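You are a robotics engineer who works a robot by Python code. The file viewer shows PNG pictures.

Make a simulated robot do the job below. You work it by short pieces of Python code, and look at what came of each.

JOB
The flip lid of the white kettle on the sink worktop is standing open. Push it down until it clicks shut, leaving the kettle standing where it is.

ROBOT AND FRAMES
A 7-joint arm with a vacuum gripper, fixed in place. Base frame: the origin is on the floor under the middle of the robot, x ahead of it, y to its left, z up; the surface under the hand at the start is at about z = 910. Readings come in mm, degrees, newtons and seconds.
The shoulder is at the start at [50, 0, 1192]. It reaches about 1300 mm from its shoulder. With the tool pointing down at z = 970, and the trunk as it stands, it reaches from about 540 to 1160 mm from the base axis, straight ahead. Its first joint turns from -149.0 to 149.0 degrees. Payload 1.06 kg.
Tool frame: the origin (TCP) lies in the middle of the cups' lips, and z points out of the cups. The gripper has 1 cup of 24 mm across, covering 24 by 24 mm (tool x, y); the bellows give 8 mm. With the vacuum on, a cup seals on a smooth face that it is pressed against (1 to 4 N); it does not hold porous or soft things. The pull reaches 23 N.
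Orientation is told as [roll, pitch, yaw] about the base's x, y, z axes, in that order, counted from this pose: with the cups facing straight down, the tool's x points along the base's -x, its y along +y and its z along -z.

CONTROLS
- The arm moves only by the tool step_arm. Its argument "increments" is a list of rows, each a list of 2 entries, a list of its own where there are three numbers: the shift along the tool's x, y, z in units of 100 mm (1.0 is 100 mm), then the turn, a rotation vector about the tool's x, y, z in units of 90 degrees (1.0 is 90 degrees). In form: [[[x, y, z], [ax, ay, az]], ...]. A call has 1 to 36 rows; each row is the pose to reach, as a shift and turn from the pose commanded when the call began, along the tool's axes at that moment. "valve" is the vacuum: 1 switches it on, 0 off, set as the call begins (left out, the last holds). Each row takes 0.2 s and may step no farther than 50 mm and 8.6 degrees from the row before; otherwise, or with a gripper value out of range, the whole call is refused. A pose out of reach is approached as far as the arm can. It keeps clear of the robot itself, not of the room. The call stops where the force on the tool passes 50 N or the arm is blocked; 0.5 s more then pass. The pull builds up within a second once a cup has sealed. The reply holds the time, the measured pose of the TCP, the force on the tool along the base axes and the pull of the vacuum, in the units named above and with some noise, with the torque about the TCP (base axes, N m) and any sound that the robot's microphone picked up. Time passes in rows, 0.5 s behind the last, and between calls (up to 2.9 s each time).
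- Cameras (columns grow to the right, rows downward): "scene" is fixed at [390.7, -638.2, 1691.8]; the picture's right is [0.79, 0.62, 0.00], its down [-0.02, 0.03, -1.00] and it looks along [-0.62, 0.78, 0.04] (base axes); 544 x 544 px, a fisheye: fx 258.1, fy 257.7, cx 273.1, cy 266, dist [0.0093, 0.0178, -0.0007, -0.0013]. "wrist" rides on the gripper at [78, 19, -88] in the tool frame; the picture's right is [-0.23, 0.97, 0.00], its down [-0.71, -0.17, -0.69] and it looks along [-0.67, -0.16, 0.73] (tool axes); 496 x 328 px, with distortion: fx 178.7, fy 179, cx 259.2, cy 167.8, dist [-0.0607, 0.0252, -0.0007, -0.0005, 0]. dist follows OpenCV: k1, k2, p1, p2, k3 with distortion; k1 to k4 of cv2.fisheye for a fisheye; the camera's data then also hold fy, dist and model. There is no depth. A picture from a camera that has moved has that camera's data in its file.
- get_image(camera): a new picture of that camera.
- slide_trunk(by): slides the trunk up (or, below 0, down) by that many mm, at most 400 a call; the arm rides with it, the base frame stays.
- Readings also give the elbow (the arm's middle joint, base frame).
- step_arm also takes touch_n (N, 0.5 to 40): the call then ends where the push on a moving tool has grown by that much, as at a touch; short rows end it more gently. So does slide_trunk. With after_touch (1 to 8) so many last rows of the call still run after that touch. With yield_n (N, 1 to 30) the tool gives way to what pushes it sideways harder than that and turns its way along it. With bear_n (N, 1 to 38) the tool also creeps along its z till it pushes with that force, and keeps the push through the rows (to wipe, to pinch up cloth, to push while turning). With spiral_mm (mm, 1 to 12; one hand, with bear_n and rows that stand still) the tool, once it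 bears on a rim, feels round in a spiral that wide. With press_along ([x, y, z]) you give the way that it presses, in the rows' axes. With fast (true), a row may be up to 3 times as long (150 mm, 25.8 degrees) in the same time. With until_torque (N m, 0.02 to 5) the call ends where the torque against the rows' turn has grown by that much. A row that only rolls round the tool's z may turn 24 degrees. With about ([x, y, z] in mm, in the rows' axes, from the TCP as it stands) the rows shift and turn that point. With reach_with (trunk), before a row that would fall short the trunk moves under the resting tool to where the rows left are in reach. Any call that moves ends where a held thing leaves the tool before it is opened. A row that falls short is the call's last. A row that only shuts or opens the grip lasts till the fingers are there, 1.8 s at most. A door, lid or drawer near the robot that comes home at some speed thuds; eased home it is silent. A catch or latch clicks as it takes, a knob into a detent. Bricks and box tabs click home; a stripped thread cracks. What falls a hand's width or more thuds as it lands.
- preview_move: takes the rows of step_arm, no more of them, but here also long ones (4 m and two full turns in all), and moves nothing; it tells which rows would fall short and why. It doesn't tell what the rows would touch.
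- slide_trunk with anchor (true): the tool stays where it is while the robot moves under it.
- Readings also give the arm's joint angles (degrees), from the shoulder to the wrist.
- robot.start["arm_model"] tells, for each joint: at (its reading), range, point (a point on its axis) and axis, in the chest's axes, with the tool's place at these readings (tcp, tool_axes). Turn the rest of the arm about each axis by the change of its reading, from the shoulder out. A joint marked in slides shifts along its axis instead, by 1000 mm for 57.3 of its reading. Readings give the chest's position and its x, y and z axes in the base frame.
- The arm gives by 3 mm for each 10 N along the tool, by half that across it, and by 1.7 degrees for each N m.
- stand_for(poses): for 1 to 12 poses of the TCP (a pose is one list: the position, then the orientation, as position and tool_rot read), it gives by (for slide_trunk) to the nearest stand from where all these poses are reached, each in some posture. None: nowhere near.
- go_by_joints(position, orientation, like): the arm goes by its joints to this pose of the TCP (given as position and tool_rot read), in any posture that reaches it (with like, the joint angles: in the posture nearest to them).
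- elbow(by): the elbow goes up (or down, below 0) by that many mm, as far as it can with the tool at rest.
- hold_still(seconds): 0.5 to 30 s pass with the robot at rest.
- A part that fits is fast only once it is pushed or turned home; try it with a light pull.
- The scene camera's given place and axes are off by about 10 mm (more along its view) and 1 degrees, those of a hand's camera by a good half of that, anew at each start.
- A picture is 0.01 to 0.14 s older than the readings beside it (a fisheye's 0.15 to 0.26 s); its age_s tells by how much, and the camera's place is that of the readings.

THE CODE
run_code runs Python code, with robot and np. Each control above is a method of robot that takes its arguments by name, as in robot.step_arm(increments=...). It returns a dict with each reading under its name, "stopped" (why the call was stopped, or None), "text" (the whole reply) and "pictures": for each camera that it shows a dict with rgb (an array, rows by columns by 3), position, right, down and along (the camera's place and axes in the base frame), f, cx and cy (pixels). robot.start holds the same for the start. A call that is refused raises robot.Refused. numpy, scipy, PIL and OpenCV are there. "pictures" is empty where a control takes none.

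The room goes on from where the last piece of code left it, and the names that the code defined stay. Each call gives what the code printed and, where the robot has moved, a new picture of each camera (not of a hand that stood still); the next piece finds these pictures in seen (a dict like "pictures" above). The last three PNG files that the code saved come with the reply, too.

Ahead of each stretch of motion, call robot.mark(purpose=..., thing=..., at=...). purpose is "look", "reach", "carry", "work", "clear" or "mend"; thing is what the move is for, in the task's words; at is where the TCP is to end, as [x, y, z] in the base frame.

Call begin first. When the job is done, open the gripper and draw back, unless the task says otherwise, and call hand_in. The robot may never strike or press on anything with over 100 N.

Request:
begin()

```text
The code runs in /workdir/runs/start0.
time: 0.0
position: [741.0, 578.4, 1365.5]
tool_rot: [0.0, 0.0, -0.1]
ft_force: [0.3, 0.4, 0.5]
ft_torque: [-0.04, 0.01, 0.05]
pull: 0.1
joint angles: [-40.0, 112.1, 16.1, 12.1, 0.0, -112.1, 40.0]
elbow: [670.0, 518.4, 1517.3]
trunk travel left (down, up): [-687.0, 23.0]
chest position: [-0.6, -0.4, 1192.0]
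chest axes: [[1.0, 0.0002, 0.0], [-0.0002, 1.0, -0.0002], [0.0, 0.0002, 1.0]]
at 0 s; pictures: scene, wrist
```

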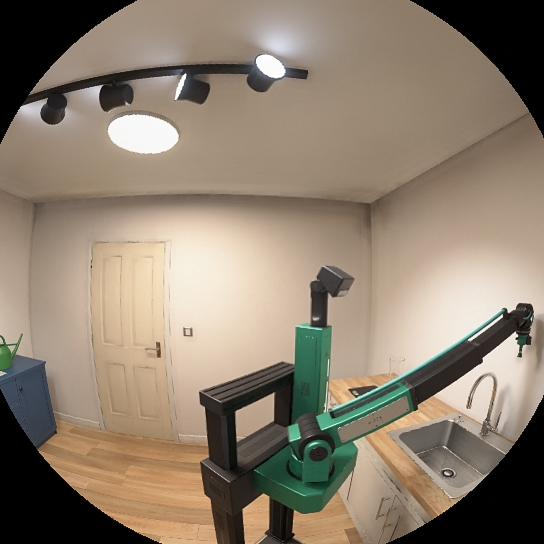

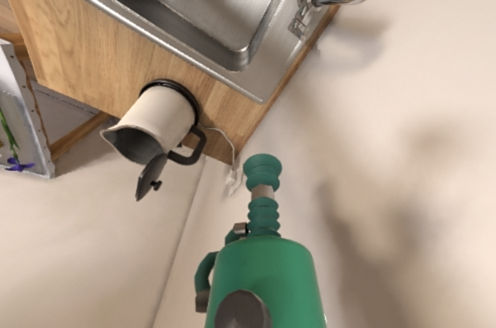

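```python
import numpy as np, cv2
from PIL import Image
s=robot.start
for k,v in s.items():
    if k not in('pictures',): print(k,v)
for c,p in s['pictures'].items():
    print(c,{k:v for k,v in p.items() if k!='rgb'})
w=s['pictures']['wrist']['rgb']
Image.fromarray(w).resize((1488,984),Image.LANCZOS).save('w.png')
Image.fromarray(w[60:220,80:260]).resize((1080,960),Image.BICUBIC).save('wc.png')
Image.fromarray(s['pictures']['scene']['rgb']).resize((1088,1088),Image.LANCZOS).save('s.png')
```

```text
stopped None
text time: 0.0
position: [741.0, 578.4, 1365.5]
tool_rot: [0.0, 0.0, -0.1]
ft_force: [0.3, 0.4, 0.5]
ft_torque: [-0.04, 0.01, 0.05]
pull: 0.1
joint angles: [-40.0, 112.1, 16.1, 12.1, 0.0, -112.1, 40.0]
elbow: [670.0, 518.4, 1517.3]
trunk travel left (down, up): [-687.0, 23.0]
chest position: [-0.6, -0.4, 1192.0]
chest axes: [[1.0, 0.0002, 0.0], [-0.0002, 1.0, -0.0002], [0.0, 0.0002, 1.0]]
time 0.0
position [741.0, 578.4, 1365.5]
tool_rot [0.0, 0.0, -0.1]
ft_force [0.3, 0.4, 0.5]
ft_torque [-0.04, 0.01, 0.05]
pull 0.1
joint angles [-40.0, 112.1, 16.1, 12.1, 0.0, -112.1, 40.0]
elbow [670.0, 518.4, 1517.3]
trunk travel left (down, up) [-687.0, 23.0]
chest position [-0.6, -0.4, 1192.0]
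chest axes [[1.0, 0.0002, 0.0], [-0.0002, 1.0, -0.0002], [0.0, 0.0002, 1.0]]
arm_model {'at': [-39.97, 112.1, 16.1, 12.08, 0.0, -112.1, 39.96], 'range': [[-147.0, 147.0], [38.0, 138.0], [0.0, 18.0], [0.0, 18.0], [-164.0, 164.0], [-115.0, 115.0], [-172.0, 172.0]], 'point': [[50.0, -0.2, -129.9], [50.0, -0.2, 0.1], [505.1, 381.3, 241.2], [669.0, 518.7, 328.1], [669.0, 518.7, 328.1], [740.0, 578.2, 365.7], [740.0, 578.2, 300.7]], 'axis': [[0.0, 0.0002, -1.0], [0.6424, -0.7664, -0.0001], [0.7101, 0.5952, 0.3763], [0.7101, 0.5952, 0.3763], [0.7101, 0.5952, 0.3763], [0.6424, -0.7664, -0.0001], [0.0, 0.0001, -1.0]], 'slides': [False, False, True, True, False, False, False], 'tcp': [740.0, 578.2, 172.7], 'tool_axes': [[-1.0, -0.0002, 0.0], [-0.0002, 1.0, 0.0001], [0.0, 0.0001, -1.0]]}
scene {'position': array([ 390.7, -638.2, 1691.8]), 'right': array([0.7852, 0.6192, 0.    ]), 'down': array([-0.022 ,  0.0279, -0.9994]), 'along': array([-0.6188,  0.7847,  0.0356]), 'f': 258.1, 'cx': 273.1, 'cy': 266.0, 'fy': 257.7, 'dist': array([ 0.0093,  0.0178, -0.0007, -0.0013]), 'model': 'fisheye', 'age_s': 0.248}
wrist {'position': array([ 663. ,  597. , 1453.6]), 'right': array([2.348e-01, 9.720e-01, 5.000e-04]), 'down': array([ 0.7086, -0.1715,  0.6844]), 'along': array([ 0.6653, -0.1604, -0.7292]), 'f': 178.7, 'cx': 259.2, 'cy': 167.8, 'fy': 179.0, 'dist': array([-0.0607,  0.0252, -0.0007, -0.0005,  0.    ]), 'model': 'radial', 'age_s': 0.038}
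at 0 s; pictures: w.png, wc.png, s.png
```

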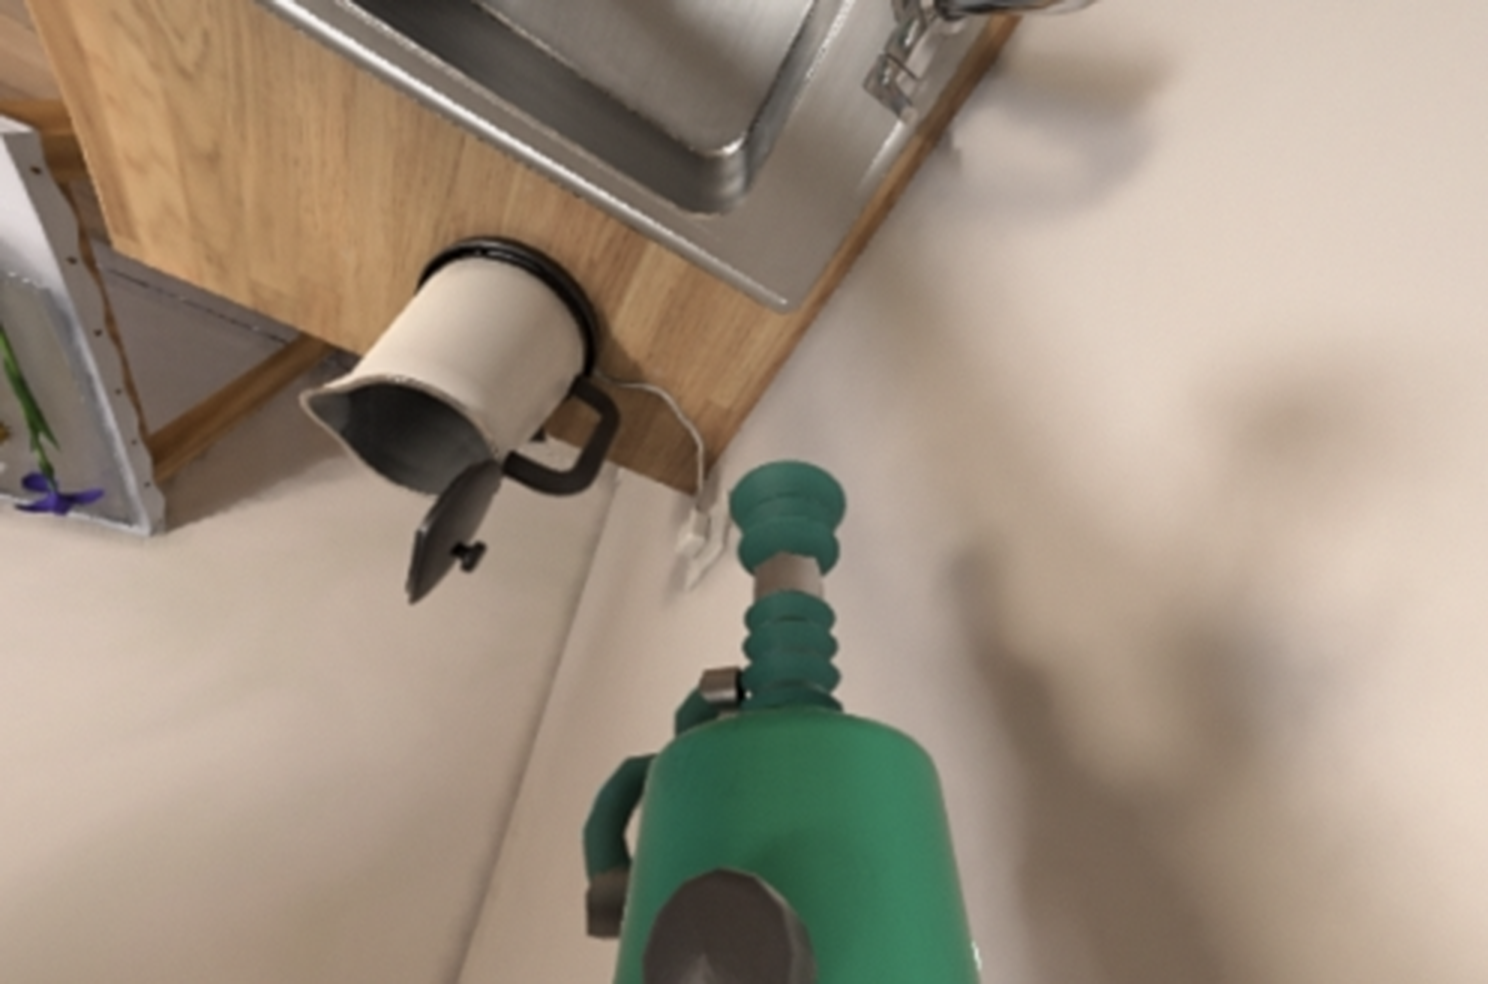

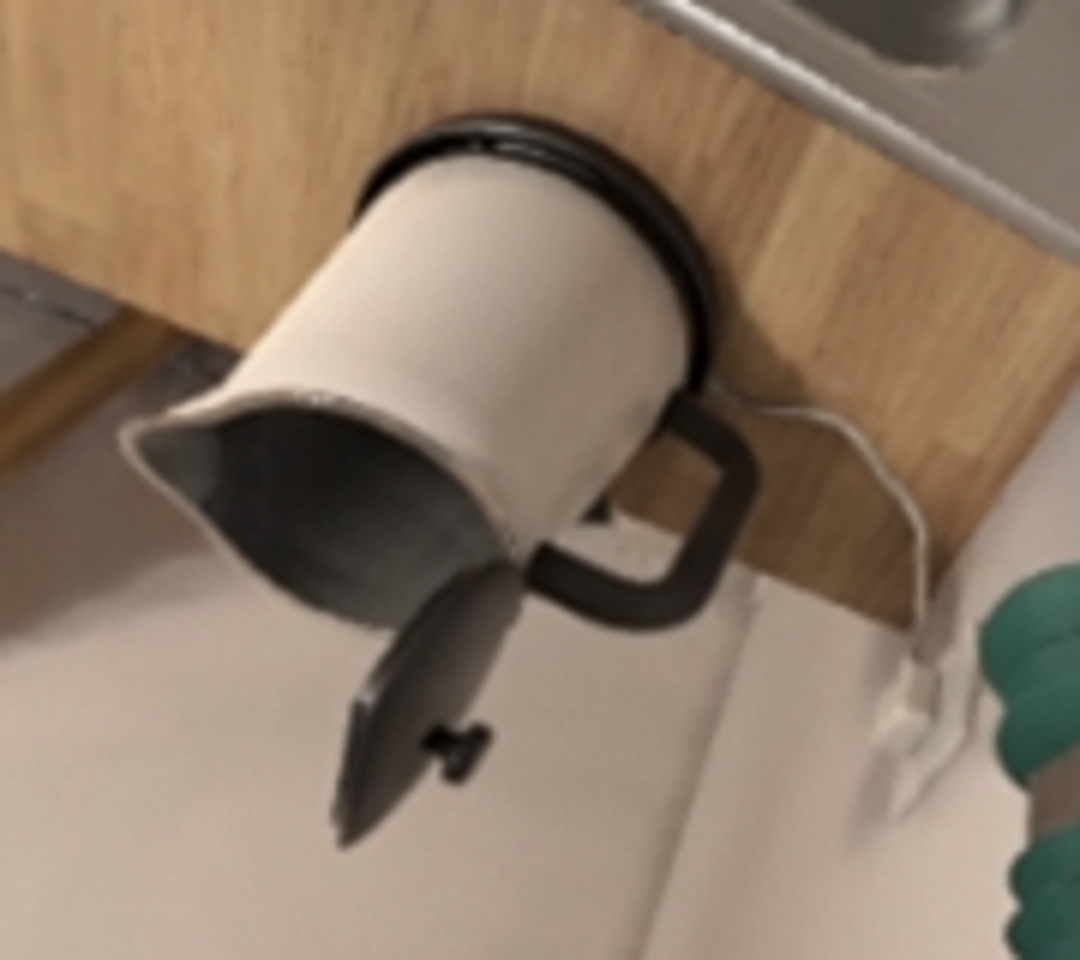

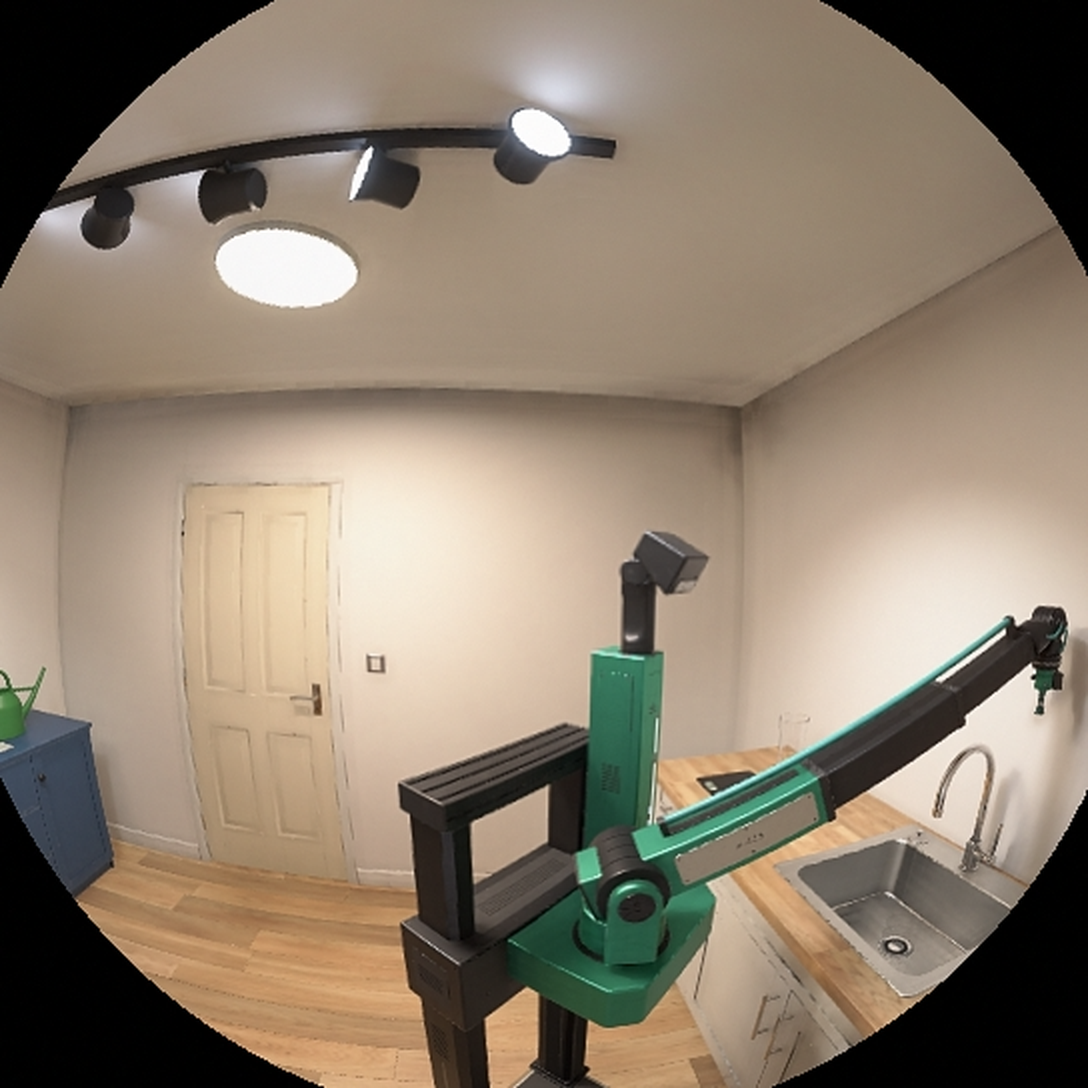

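```python
from scipy.spatial.transform import Rotation as Rot
from scipy.optimize import least_squares
def ray(p,uv):
    K=np.array([[p['f'],0,p['cx']],[0,p.get('fy',p['f']),p['cy']],[0,0,1.]])
    pts=np.array(uv,float).reshape(-1,1,2)
    if p.get('model')=='fisheye': n=cv2.fisheye.undistortPoints(pts,K,np.array(p['dist']))
    else: n=cv2.undistortPointsIter(pts,K,np.array(p['dist']),None,None,(3,100,1e-9))
    n=n.reshape(-1,2)
    d=n[:,:1]*p['right']+n[:,1:]*p['down']+p['along']
    return d/np.linalg.norm(d,axis=1,keepdims=True)
def onz(p,uv,z):
    d=ray(p,uv); t=(z-p['position'][2])/d[:,2]
    return p['position']+d*t[:,None]
def proj(p,P):
    P=np.array(P,float).reshape(-1,3)-p['position']
    c=np.stack([P@p['right'],P@p['down'],P@p['along']],1)
    K=np.array([[p['f'],0,p['cx']],[0,p.get('fy',p['f']),p['cy']],[0,0,1.]])
    if p.get('model')=='fisheye': u,_=cv2.fisheye.projectPoints(c.reshape(-1,1,3),np.zeros(3),np.zeros(3),K,np.array(p['dist']))
    else: u,_=cv2.projectPoints(c,np.zeros(3),np.zeros(3),K,np.array(p['dist']))
    return u.reshape(-1,2)
np.set_printoptions(precision=1,suppress=True)
W0=s['pictures']['wrist']; S0=s['pictures']['scene']
def f3(l): return (np.array(l,float)+.5)/3-.5
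print('wall',onz(W0,f3([[1020,20],[860,255],[715,455]]),910))
print('end',onz(W0,f3([[115,248],[350,350],[690,492]]),910))
print('front',onz(W0,f3([[30,10],[115,248]]),910))
print('sink',onz(W0,f3([[270,0],[790,312]]),910))
def f6(l): return (np.array(l,float)+.5)/6-.5+[80,60]
b=onz(W0,f6([[358,205],[400,145],[450,118],[510,113],[580,135],[650,185],[700,250],[718,320],[705,380]]),915)
print(b)
def circ(P):
    A=np.c_[2*P[:,:2],np.ones(len(P))]; x=np.linalg.lstsq(A,(P[:,:2]**2).sum(1),rcond=None)[0]
    return x[:2],np.sqrt(x[2]+x[0]**2+x[1]**2)
print(circ(b))
for z in (1050,1080,1100,1120,1140):
    r=onz(W0,f6([[260,395],[330,397],[400,420],[470,470],[515,535],[380,632],[310,612],[250,570]]),z)
    print(z,circ(r), onz(W0,f6([[122,435],[520,570]]),z))
print('scene wall', onz(S0,np.array([[880,800],[930,828],[1020,880]])/2,910))
print('scene front', onz(S0,np.array([[720,885],[800,965],[860,1035]])/2,910))
print(proj(S0,[s['position']])*2)
```

```text
wall [[ 707.9  777.4  910. ]
 [ 853.4  633.1  910. ]
 [1055.6  418.6  910. ]]
end [[ 674.2  -71.8  910. ]
 [ 815.8   65.9  910. ]
 [1108.1  365.5  910. ]]
front [[544.5  58.  910. ]
 [674.2 -71.8 910. ]]
sink [[567.7 229.  910. ]
 [894.  553.8 910. ]]
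[[769.7 196.8 915. ]
 [749.9 236.6 915. ]
 [745.2 268.1 915. ]
 [750.5 297.6 915. ]
 [768.  325.  915. ]
 [798.1 346.4 915. ]
 [834.6 355.4 915. ]
 [872.5 347.1 915. ]
 [903.8 323.6 915. ]]
(array([836. , 262.8]), np.float64(91.85781106978796))
1050 (array([874.1, 195.4]), np.float64(72.78473385623575)) [[ 803.6  123.8 1050. ]
 [ 915.5  255.5 1050. ]]
1080 (array([858.4, 225.2]), np.float64(67.37457028911622)) [[ 793.2  159.  1080. ]
 [ 896.8  280.9 1080. ]]
1100 (array([848. , 245.1]), np.float64(63.767794577716906)) [[ 786.2  182.4 1100. ]
 [ 884.3  297.8 1100. ]]
1120 (array([837.5, 265. ]), np.float64(60.161018866301156)) [[ 779.2  205.9 1120. ]
 [ 871.7  314.7 1120. ]]
1140 (array([827. , 284.9]), np.float64(56.5542431548886)) [[ 772.3  229.3 1140. ]
 [ 859.2  331.6 1140. ]]
scene wall [[415.8 989.3 910. ]
 [575.7 838.4 910. ]
 [808.  603.8 910. ]]
scene front [[ 89.5 392.1 910. ]
 [332.5 197.3 910. ]
 [475.9  57.3 910. ]]
[[1037.   699.9]]
at 0 s; pictures: none, as the robot has not moved
```

```python
C=np.array([837,264,0.]); a=np.radians(49.6); U=np.array([np.cos(a),np.sin(a),0]); V=np.array([-np.sin(a),np.cos(a),0])
def onplane(p,uv,P0,n):
    d=ray(p,uv); t=((P0-p['position'])@n)/(d@n)
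    return p['position']+d*t[:,None]
pts={'tip':[343,848],'tipnear':[357,703],'knobtop':[472,757],'knobbase':[430,740],'hinge':[510,570],'spout':[122,435],'h1':[535,570],'h2':[660,615],'h3':[750,470],'h4':[675,410],'sw':[600,512]}
for k,v in pts.items():
    P=onplane(W0,f6([v]),C,V)[0]; print(k,P,'u',round((P-C)@U,1))
ims=[robot.get_image(camera='wrist') for i in range(6)]
print(ims[0].keys())
avg=np.mean([i['pictures']['wrist']['rgb'].astype(float) for i in ims],0)
g=(255*(avg/255)**0.6).astype(np.uint8)
Image.fromarray(g[110:210,90:215]).resize((1250,1000),Image.BICUBIC).save('wc.png')
```

```text
tip [ 873.5  306.8 1254.9] u 56.3
tipnear [ 860.3  291.3 1200.2] u 35.9
knobtop [ 887.2  323.  1208.3] u 77.5
knobbase [ 877.6  311.7 1206.4] u 62.6
hinge [ 873.5  306.9 1115.6] u 56.3
spout [ 781.4  198.6 1113.8] u -85.8
h1 [ 878.9  313.3 1111. ] u 64.7
h2 [ 913.   353.2 1112.3] u 117.2
h3 [921.  362.7 994.1] u 129.6
h4 [891.5 328.1 969.3] u 84.1
sw [ 886.3  322.  1063.3] u 76.1
dict_keys(['stopped', 'text', 'taken', 'pictures'])
at 0 s; pictures: wc.png
```

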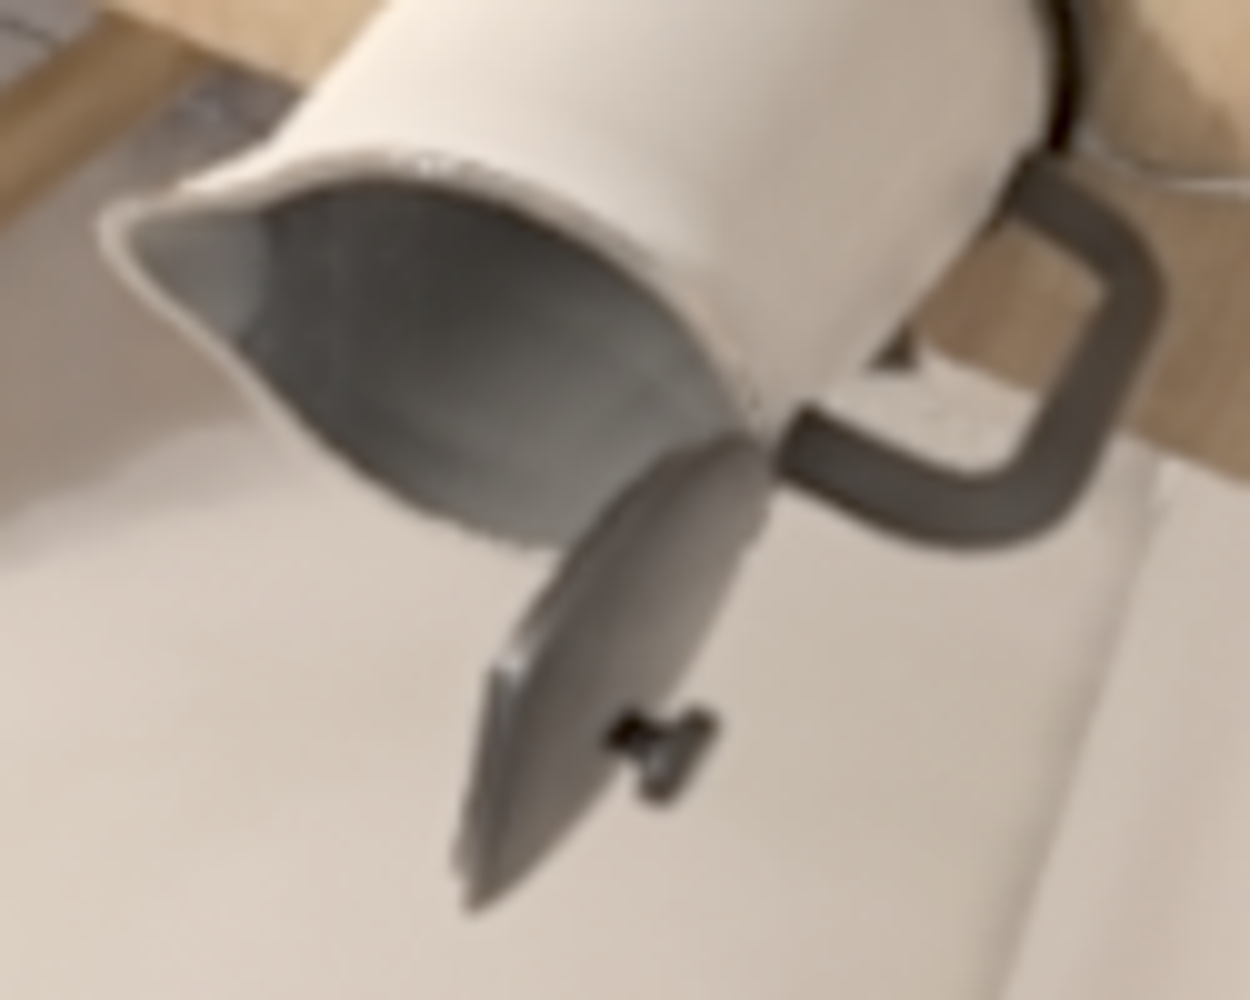

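```python
R0=np.diag([-1.,1,-1])
def Rof(rpy): return Rot.from_euler('xyz',rpy,degrees=True).as_matrix()@R0
cmdP=np.array(s['position']); cmdR=Rof(s['tool_rot'])
def rows_for(poses):
    out=[]
    for P,R in poses:
        out.append([(cmdR.T@(np.array(P)-cmdP)/100).tolist(),(Rot.from_matrix(cmdR.T@R).as_rotvec(degrees=True)/90).tolist()])
    return out
def line(P,R,n):
    rv=Rot.from_matrix(cmdR.T@R).as_rotvec()
    ts=[(1-np.cos(np.pi*(i+1)/n))/2 for i in range(n)]
    return [(cmdP+(np.array(P)-cmdP)*t,cmdR@Rot.from_rotvec(rv*t).as_matrix()) for t in ts]
def go(poses,**kw):
    global cmdP,cmdR
    r=robot.step_arm(increments=rows_for(poses),**kw)
    if r['stopped']: cmdP=np.array(r['position']); cmdR=Rof(r['tool_rot'])
    else: cmdP=np.array(poses[-1][0],float); cmdR=poses[-1][1]
    print(r['text']); return r
def uvz(u,v,z): return C+U*u+V*v+np.array([0,0,z])
W0avg=dict(W0); W0avg['rgb']=avg.astype(np.uint8)
Rw=Rof([0,0,-27])
print(robot.preview_move(increments=rows_for([(uvz(135,115,1295),Rof([0,0,-17])),(uvz(105,0,1235),Rw),(uvz(0,0,1220),Rw),(uvz(-45,0,1115),Rw)]))['text'])
P1=uvz(135,115,1295)
robot.mark(purpose='reach',thing='flip lid of the white kettle',at=P1.tolist())
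r1=go(line(P1,Rof([0,0,-17]),8),valve=0)
W1=robot.get_image(camera='wrist')['pictures']['wrist']
Image.fromarray(W1['rgb']).resize((1488,984),Image.LANCZOS).save('w.png')
```

```text
every row is in reach
time: 2.0
position: [835.5, 441.7, 1292.0]
tool_rot: [-0.1, 0.0, -16.7]
ft_force: [0.5, -0.1, -0.4]
ft_torque: [-0.01, -0.01, -0.02]
pull: 0.0
joint angles: [-29.3, 108.1, 15.3, 11.5, -0.2, -108.1, 45.9]
elbow: [752.7, 394.2, 1454.8]
joints allow a turn about the tool's z of: [120.0, -210.0]
trunk travel left (down, up): [-687.0, 23.0]
chest position: [-0.6, -0.6, 1192.0]
chest axes: [[1.0, 0.0, 0.0], [0.0, 1.0, 0.0], [0.0, 0.0, 1.0]]
at 2 s; pictures: scene, wrist, w.png
```

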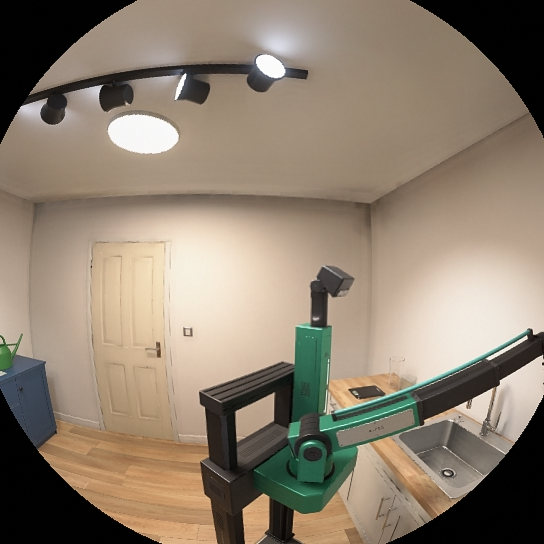

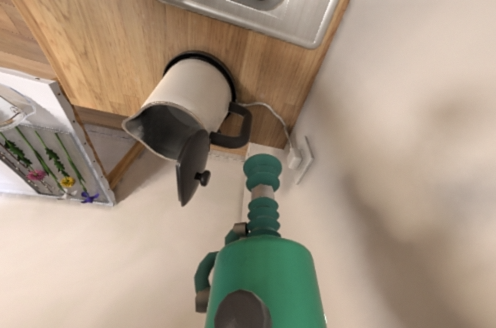

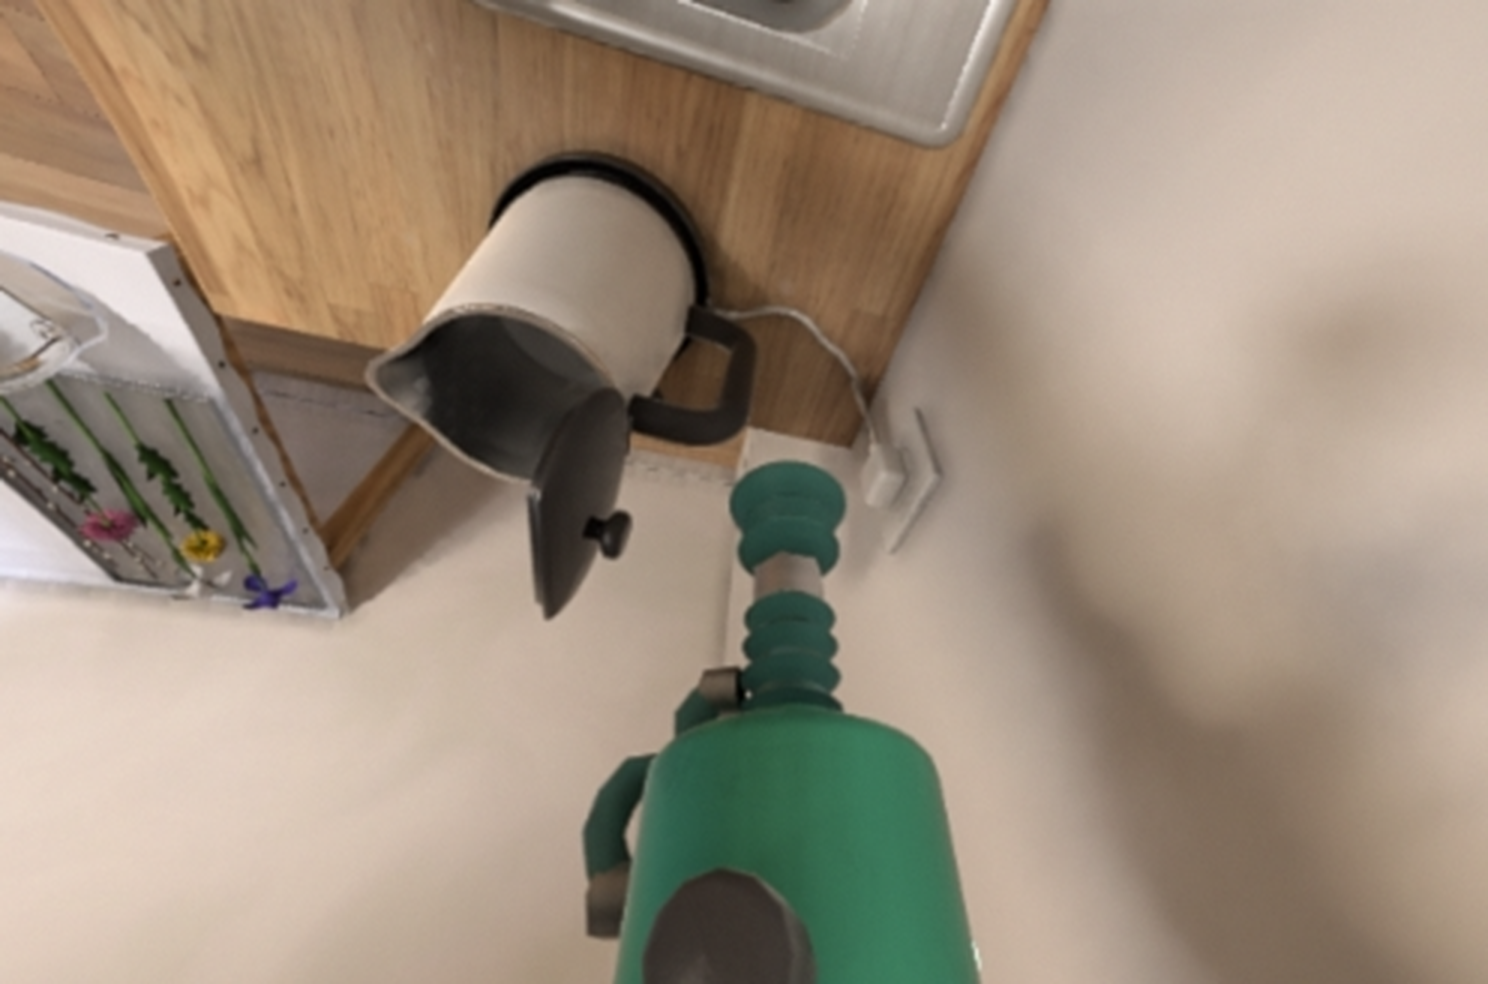

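```python
def avgpic(n=6):
    ims=[robot.get_image(camera='wrist')['pictures']['wrist'] for i in range(n)]
    p=dict(ims[-1]); p['rgb']=np.mean([i['rgb'].astype(float) for i in ims],0)
    for k in('position','right','down','along'): p[k]=np.mean([i[k] for i in ims],0)
    return p
W1=avgpic()
print(W1['position'],W1['along']*100)
def crop(p,x0,y0,x1,y1,k=10,gam=.6):
    g=(255*(p['rgb']/255.)**gam).astype(np.uint8)
    return Image.fromarray(g[y0:y1,x0:x1]).resize(((x1-x0)*k,(y1-y0)*k),Image.BICUBIC)
crop(W1,115,90,260,215).save('wc.png')
crop(W1,140,40,270,130).save('wb.png')
```

```text
[ 767.6  481.6 1381.2] [ 59.2 -34.8 -72.7]
at 2 s; pictures: wc.png, wb.png
```

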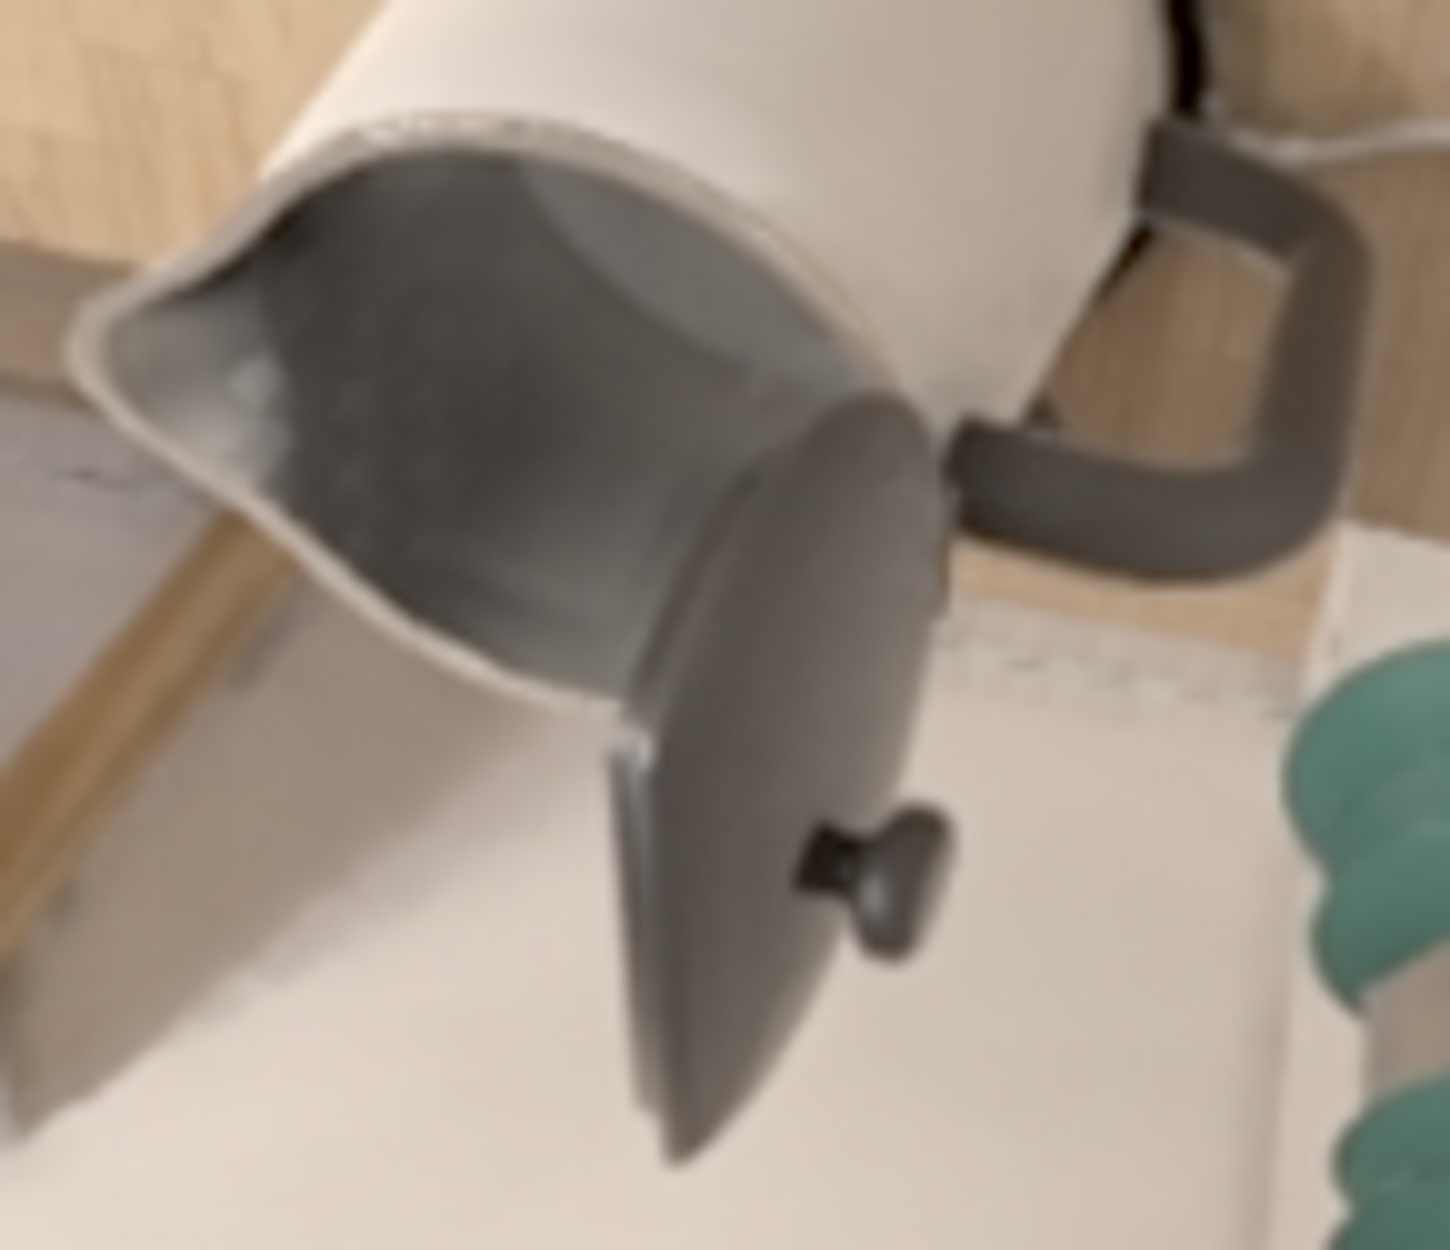

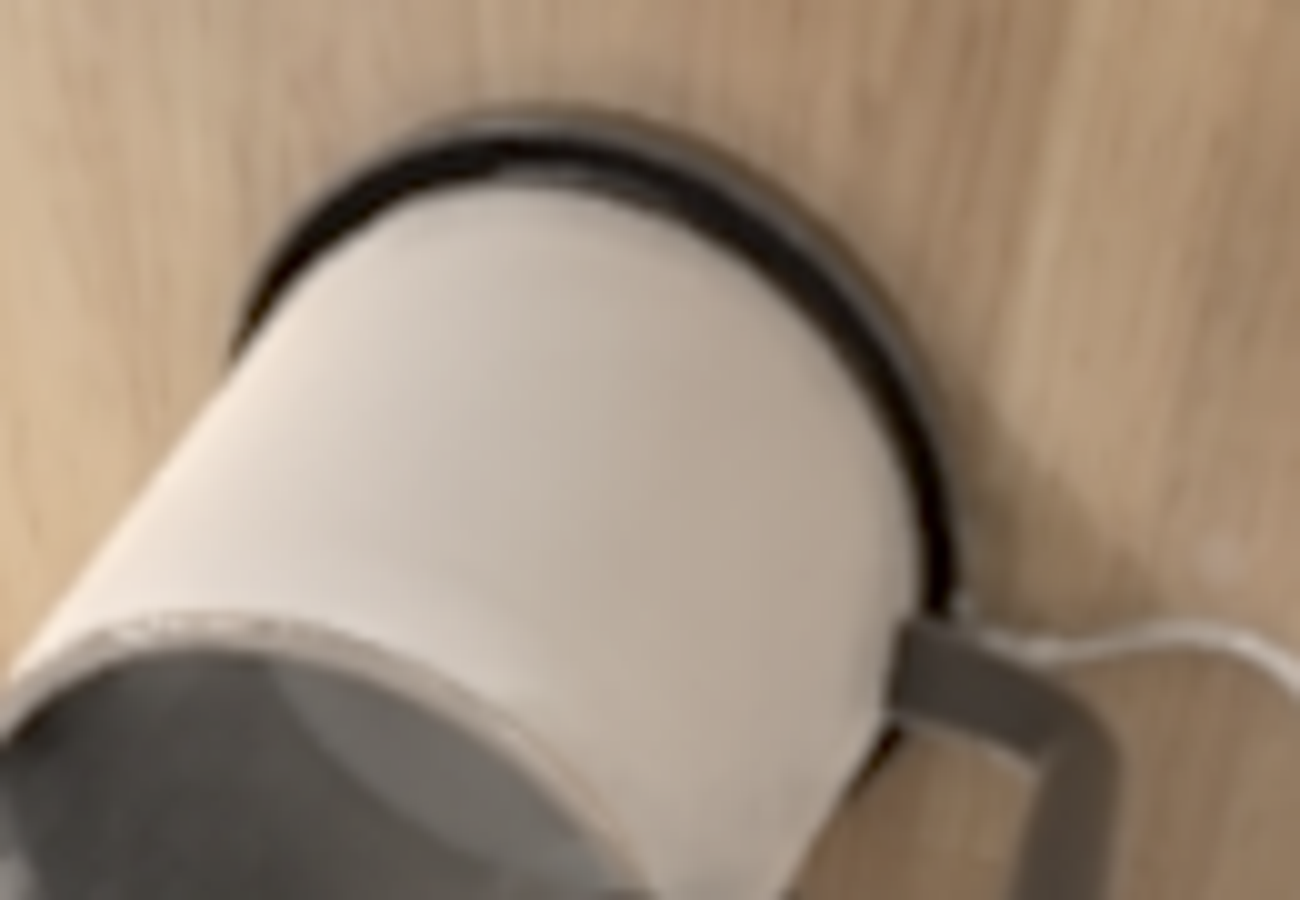

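```python
def g0(l): return (np.array(l,float)+.5)/10-.5+[90,110]
def g1(l): return (np.array(l,float)+.5)/10-.5+[115,90]
def tri(obs):
    A=np.zeros((3,3));b=np.zeros(3)
    for p,uv in obs:
        d=ray(p,uv)[0];M=np.eye(3)-np.outer(d,d);A+=M;b+=M@p['position']
    X=np.linalg.solve(A,b)
    return X,[np.round(np.linalg.norm(proj(p,X)[0]-np.ravel(uv)),2) for p,uv in obs]
F={'far':([472,908],[676,1160]),'near':([512,662],[634,750]),'knob':([682,755],[908,882]),'knobbase':([617,730],[815,860]),'spout':([100,228],[68,348]),'hroot':([797,440],[960,460])}
T={}
for k,(a0,a1) in F.items():
    X,e=tri([(W0,g0(a0)),(W1,g1(a1))]);T[k]=X;print(k,X,'uv',round((X-C)@U,1),round((X-C)@V,1),e)
print('corner',tri([(W0,f3([115,248])),(W1,f3([215,315]))]))
print('sinkc',tri([(W0,f3([792,312])),(W1,f3([948,146]))]))
rim0=g0([[300,172],[380,160],[450,170],[520,192],[600,235],[670,295],[720,360],[540,555],[470,540],[400,510],[330,455]])
rim1=g1([[330,160],[400,133],[480,127],[570,143],[660,180],[750,238],[820,305],[880,375],[600,703],[530,693],[450,660],[380,617]])
for z in (1100,1110,1120,1130):
    print(z,circ(onz(W0,rim0,z)),circ(onz(W1,rim1,z)))
b1=(np.array([[228,350],[260,260],[330,180],[430,122],[540,104],[650,128],[760,190],[860,290],[930,420],[960,560]])+.5)/10-.5+[140,40]
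print(circ(onz(W1,b1,915)))
```

```text
far [ 907.1  259.8 1221.4] uv 42.2 -56.1 [np.float64(0.16), np.float64(0.17)]
near [ 844.   319.3 1219. ] uv 46.7 30.5 [np.float64(0.11), np.float64(0.12)]
knob [ 889.9  318.2 1203.2] uv 75.6 -5.1 [np.float64(0.29), np.float64(0.39)]
knobbase [ 880.   308.9 1202.7] uv 62.1 -3.6 [np.float64(0.36), np.float64(0.47)]
spout [ 777.1  214.1 1127.3] uv -76.9 13.3 [np.float64(0.42), np.float64(0.46)]
hroot [ 874.   319.4 1114.6] uv 66.2 7.7 [np.float64(0.02), np.float64(0.01)]
corner (array([674.4, -94. , 893.2]), [np.float64(0.44), np.float64(0.42)])
sinkc (array([898.3, 555.1, 900.9]), [np.float64(0.04), np.float64(0.04)])
1100 (array([847.1, 242.3]), np.float64(61.48936629718118)) (array([842.1, 247.5]), np.float64(63.63877671255458))
1110 (array([841.9, 252.3]), np.float64(59.75041363040701)) (array([839.5, 255.8]), np.float64(61.37566232021322))
1120 (array([836.7, 262.4]), np.float64(58.01146096363191)) (array([836.8, 264.1]), np.float64(59.11254792787527))
1130 (array([831.5, 272.4]), np.float64(56.27250829685663)) (array([834.2, 272.4]), np.float64(56.84943353554139))
(array([835.6, 261.9]), np.float64(92.40744537702749))
at 2 s; pictures: none, as the robot has not moved
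```

```python
C=np.array([835.5,267,0.]); a=np.radians(44.5); U=np.array([np.cos(a),np.sin(a),0]); V=np.array([-np.sin(a),np.cos(a),0])
for k,X in T.items(): print(k,round((X-C)@U,1),round((X-C)@V,1),round(X[2],1))
P2=uvz(92,30,1210); Rw=Rof([0,0,-30])
robot.mark(purpose='reach',thing='flip lid of the white kettle',at=P2.tolist())
r2=go(line(P2,Rw,7))
W2=avgpic()
crop(W2,130,50,290,200,k=8).save('wc.png')
```

```text
far 46.0 -55.3 1221.4
near 42.8 31.4 1219.0
knob 74.7 -1.6 1203.2
knobbase 61.1 -1.3 1202.7
spout -78.8 3.2 1127.3
hroot 64.2 10.4 1114.6
time: 3.8
position: [876.3, 355.6, 1209.2]
tool_rot: [-0.3, 0.1, -29.9]
ft_force: [-0.1, 0.0, 0.7]
ft_torque: [0.01, 0.02, 0.0]
pull: 0.1
joint angles: [-23.2, 103.1, 14.6, 10.9, 0.0, -103.3, 53.0]
elbow: [786.4, 314.5, 1378.8]
joints allow a turn about the tool's z of: [120.0, -220.0]
trunk travel left (down, up): [-687.0, 23.0]
chest position: [-0.6, -0.4, 1192.0]
chest axes: [[1.0, 0.0, 0.0], [0.0, 1.0, -0.0001], [0.0, 0.0001, 1.0]]
at 4 s; pictures: scene, wrist, wc.png
```

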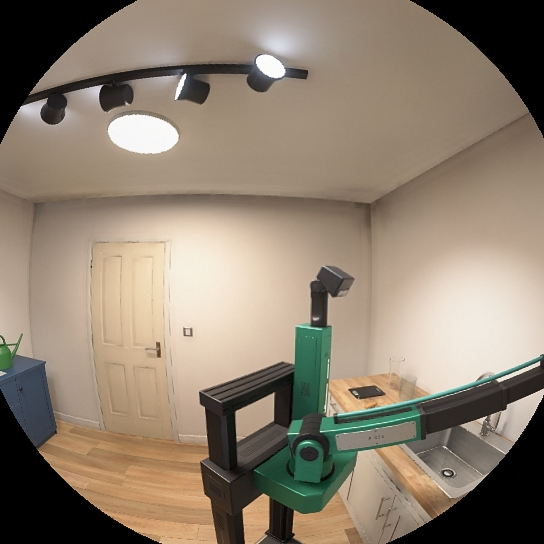

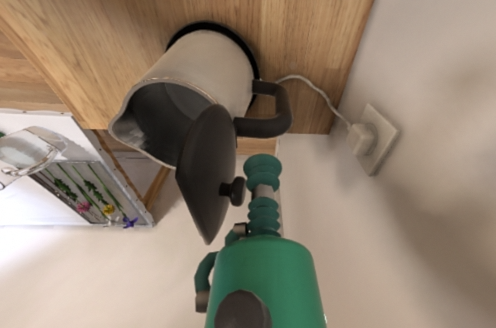

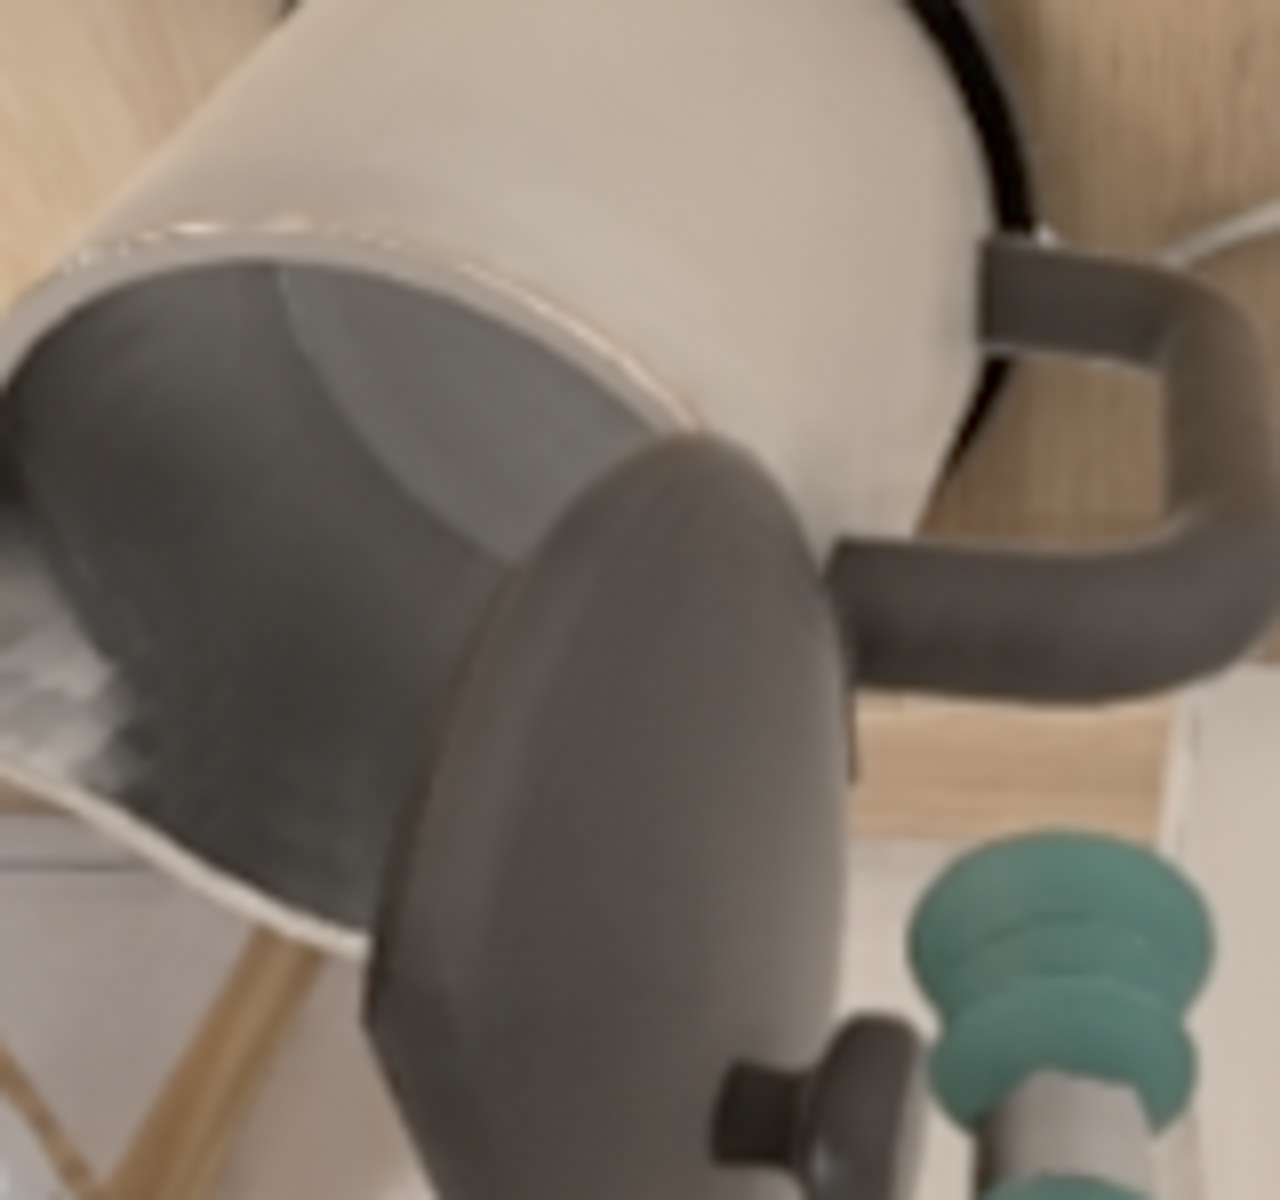

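```python
def g2(l): return (np.array(l,float)+.5)/8-.5+[130,50]
F2={'far':[207.5,244.5],'near':g2([385,1022]),'knob':[238,191],'knobbase':g2([735,1112]),'spout':[107.5,128],'hroot':g2([838,610])}
for k,(a0,a1) in F.items():
    X,e=tri([(W0,g0(a0)),(W1,g1(a1)),(W2,F2[k])]);T[k]=X;print(k,X,'uv',round((X-C)@U,1),round((X-C)@V,1),e)
rim2=g2([[30,325],[100,270],[200,243],[300,240],[400,260],[500,298],[600,360],[670,418],[350,942],[280,918],[200,878]])
for z in (1115,1120,1125,1130):
    print(z,circ(onz(W0,rim0,z)),circ(onz(W1,rim1,z)),circ(onz(W2,rim2,z)))
print(proj(W2,[r2['position']]))
from PIL import ImageDraw
def lidpt(r,v,h,th,hu=57,hz=1127):
    th=np.radians(th); return uvz(hu-r*np.cos(th)+h*np.sin(th),v,hz+r*np.sin(th)+h*np.cos(th))
def overlay(p,box,k,pts,name):
    im=crop(p,*box,k=k); d=ImageDraw.Draw(im)
    for q in (proj(p,pts)-box[:2]+.5)*k: d.ellipse([q[0]-2,q[1]-2,q[0]+2,q[1]+2],fill='red')
    im.save(name)
ph=np.radians(np.arange(0,360,8))
pts=[uvz(58*np.cos(t),58*np.sin(t),1124) for t in ph]+[lidpt(min(57-59*np.cos(t),96),59*np.sin(t),0,82) for t in ph]+list(T.values())
overlay(W2,(95,55,295,255),6,pts,'o2.png'); overlay(W1,(115,90,260,215),8,pts,'o1.png')
```

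```text
far [ 896.9  275.8 1233. ] uv 50.0 -36.8 [np.float64(0.72), np.float64(0.21), np.float64(1.79)]
near [ 842.7  321.4 1222.1] uv 43.2 33.7 [np.float64(0.55), np.float64(0.8), np.float64(3.17)]
knob [ 891.4  316.8 1202. ] uv 74.8 -3.7 [np.float64(0.42), np.float64(0.41), np.float64(1.15)]
knobbase [ 881.8  306.7 1200.4] uv 60.9 -4.2 [np.float64(0.49), np.float64(0.36), np.float64(0.59)]
spout [ 776.7  216.1 1128. ] uv -77.6 4.9 [np.float64(0.84), np.float64(0.37), np.float64(1.47)]
hroot [ 879.3  311.8 1104.8] uv 62.6 1.2 [np.float64(0.29), np.float64(0.96), np.float64(1.04)]
1115 (array([839.3, 257.4]), np.float64(58.880937297025405)) (array([838.1, 259.9]), np.float64(60.24410512404958)) (array([838. , 259.8]), np.float64(61.54544837169655))
1120 (array([836.7, 262.4]), np.float64(58.01146096363191)) (array([836.8, 264.1]), np.float64(59.11254792787527)) (array([837.5, 263.9]), np.float64(59.85649534283132))
1125 (array([834.1, 267.4]), np.float64(57.14198463024756)) (array([835.5, 268.3]), np.float64(57.98099073170887)) (array([837., 268.]), np.float64(58.16754231397696))
1130 (array([831.5, 272.4]), np.float64(56.27250829685663)) (array([834.2, 272.4]), np.float64(56.84943353554139)) (array([836.6, 272.1]), np.float64(56.47858928510596))
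[[258.4 161.7]]
at 4 s; pictures: o2.png, o1.png
```

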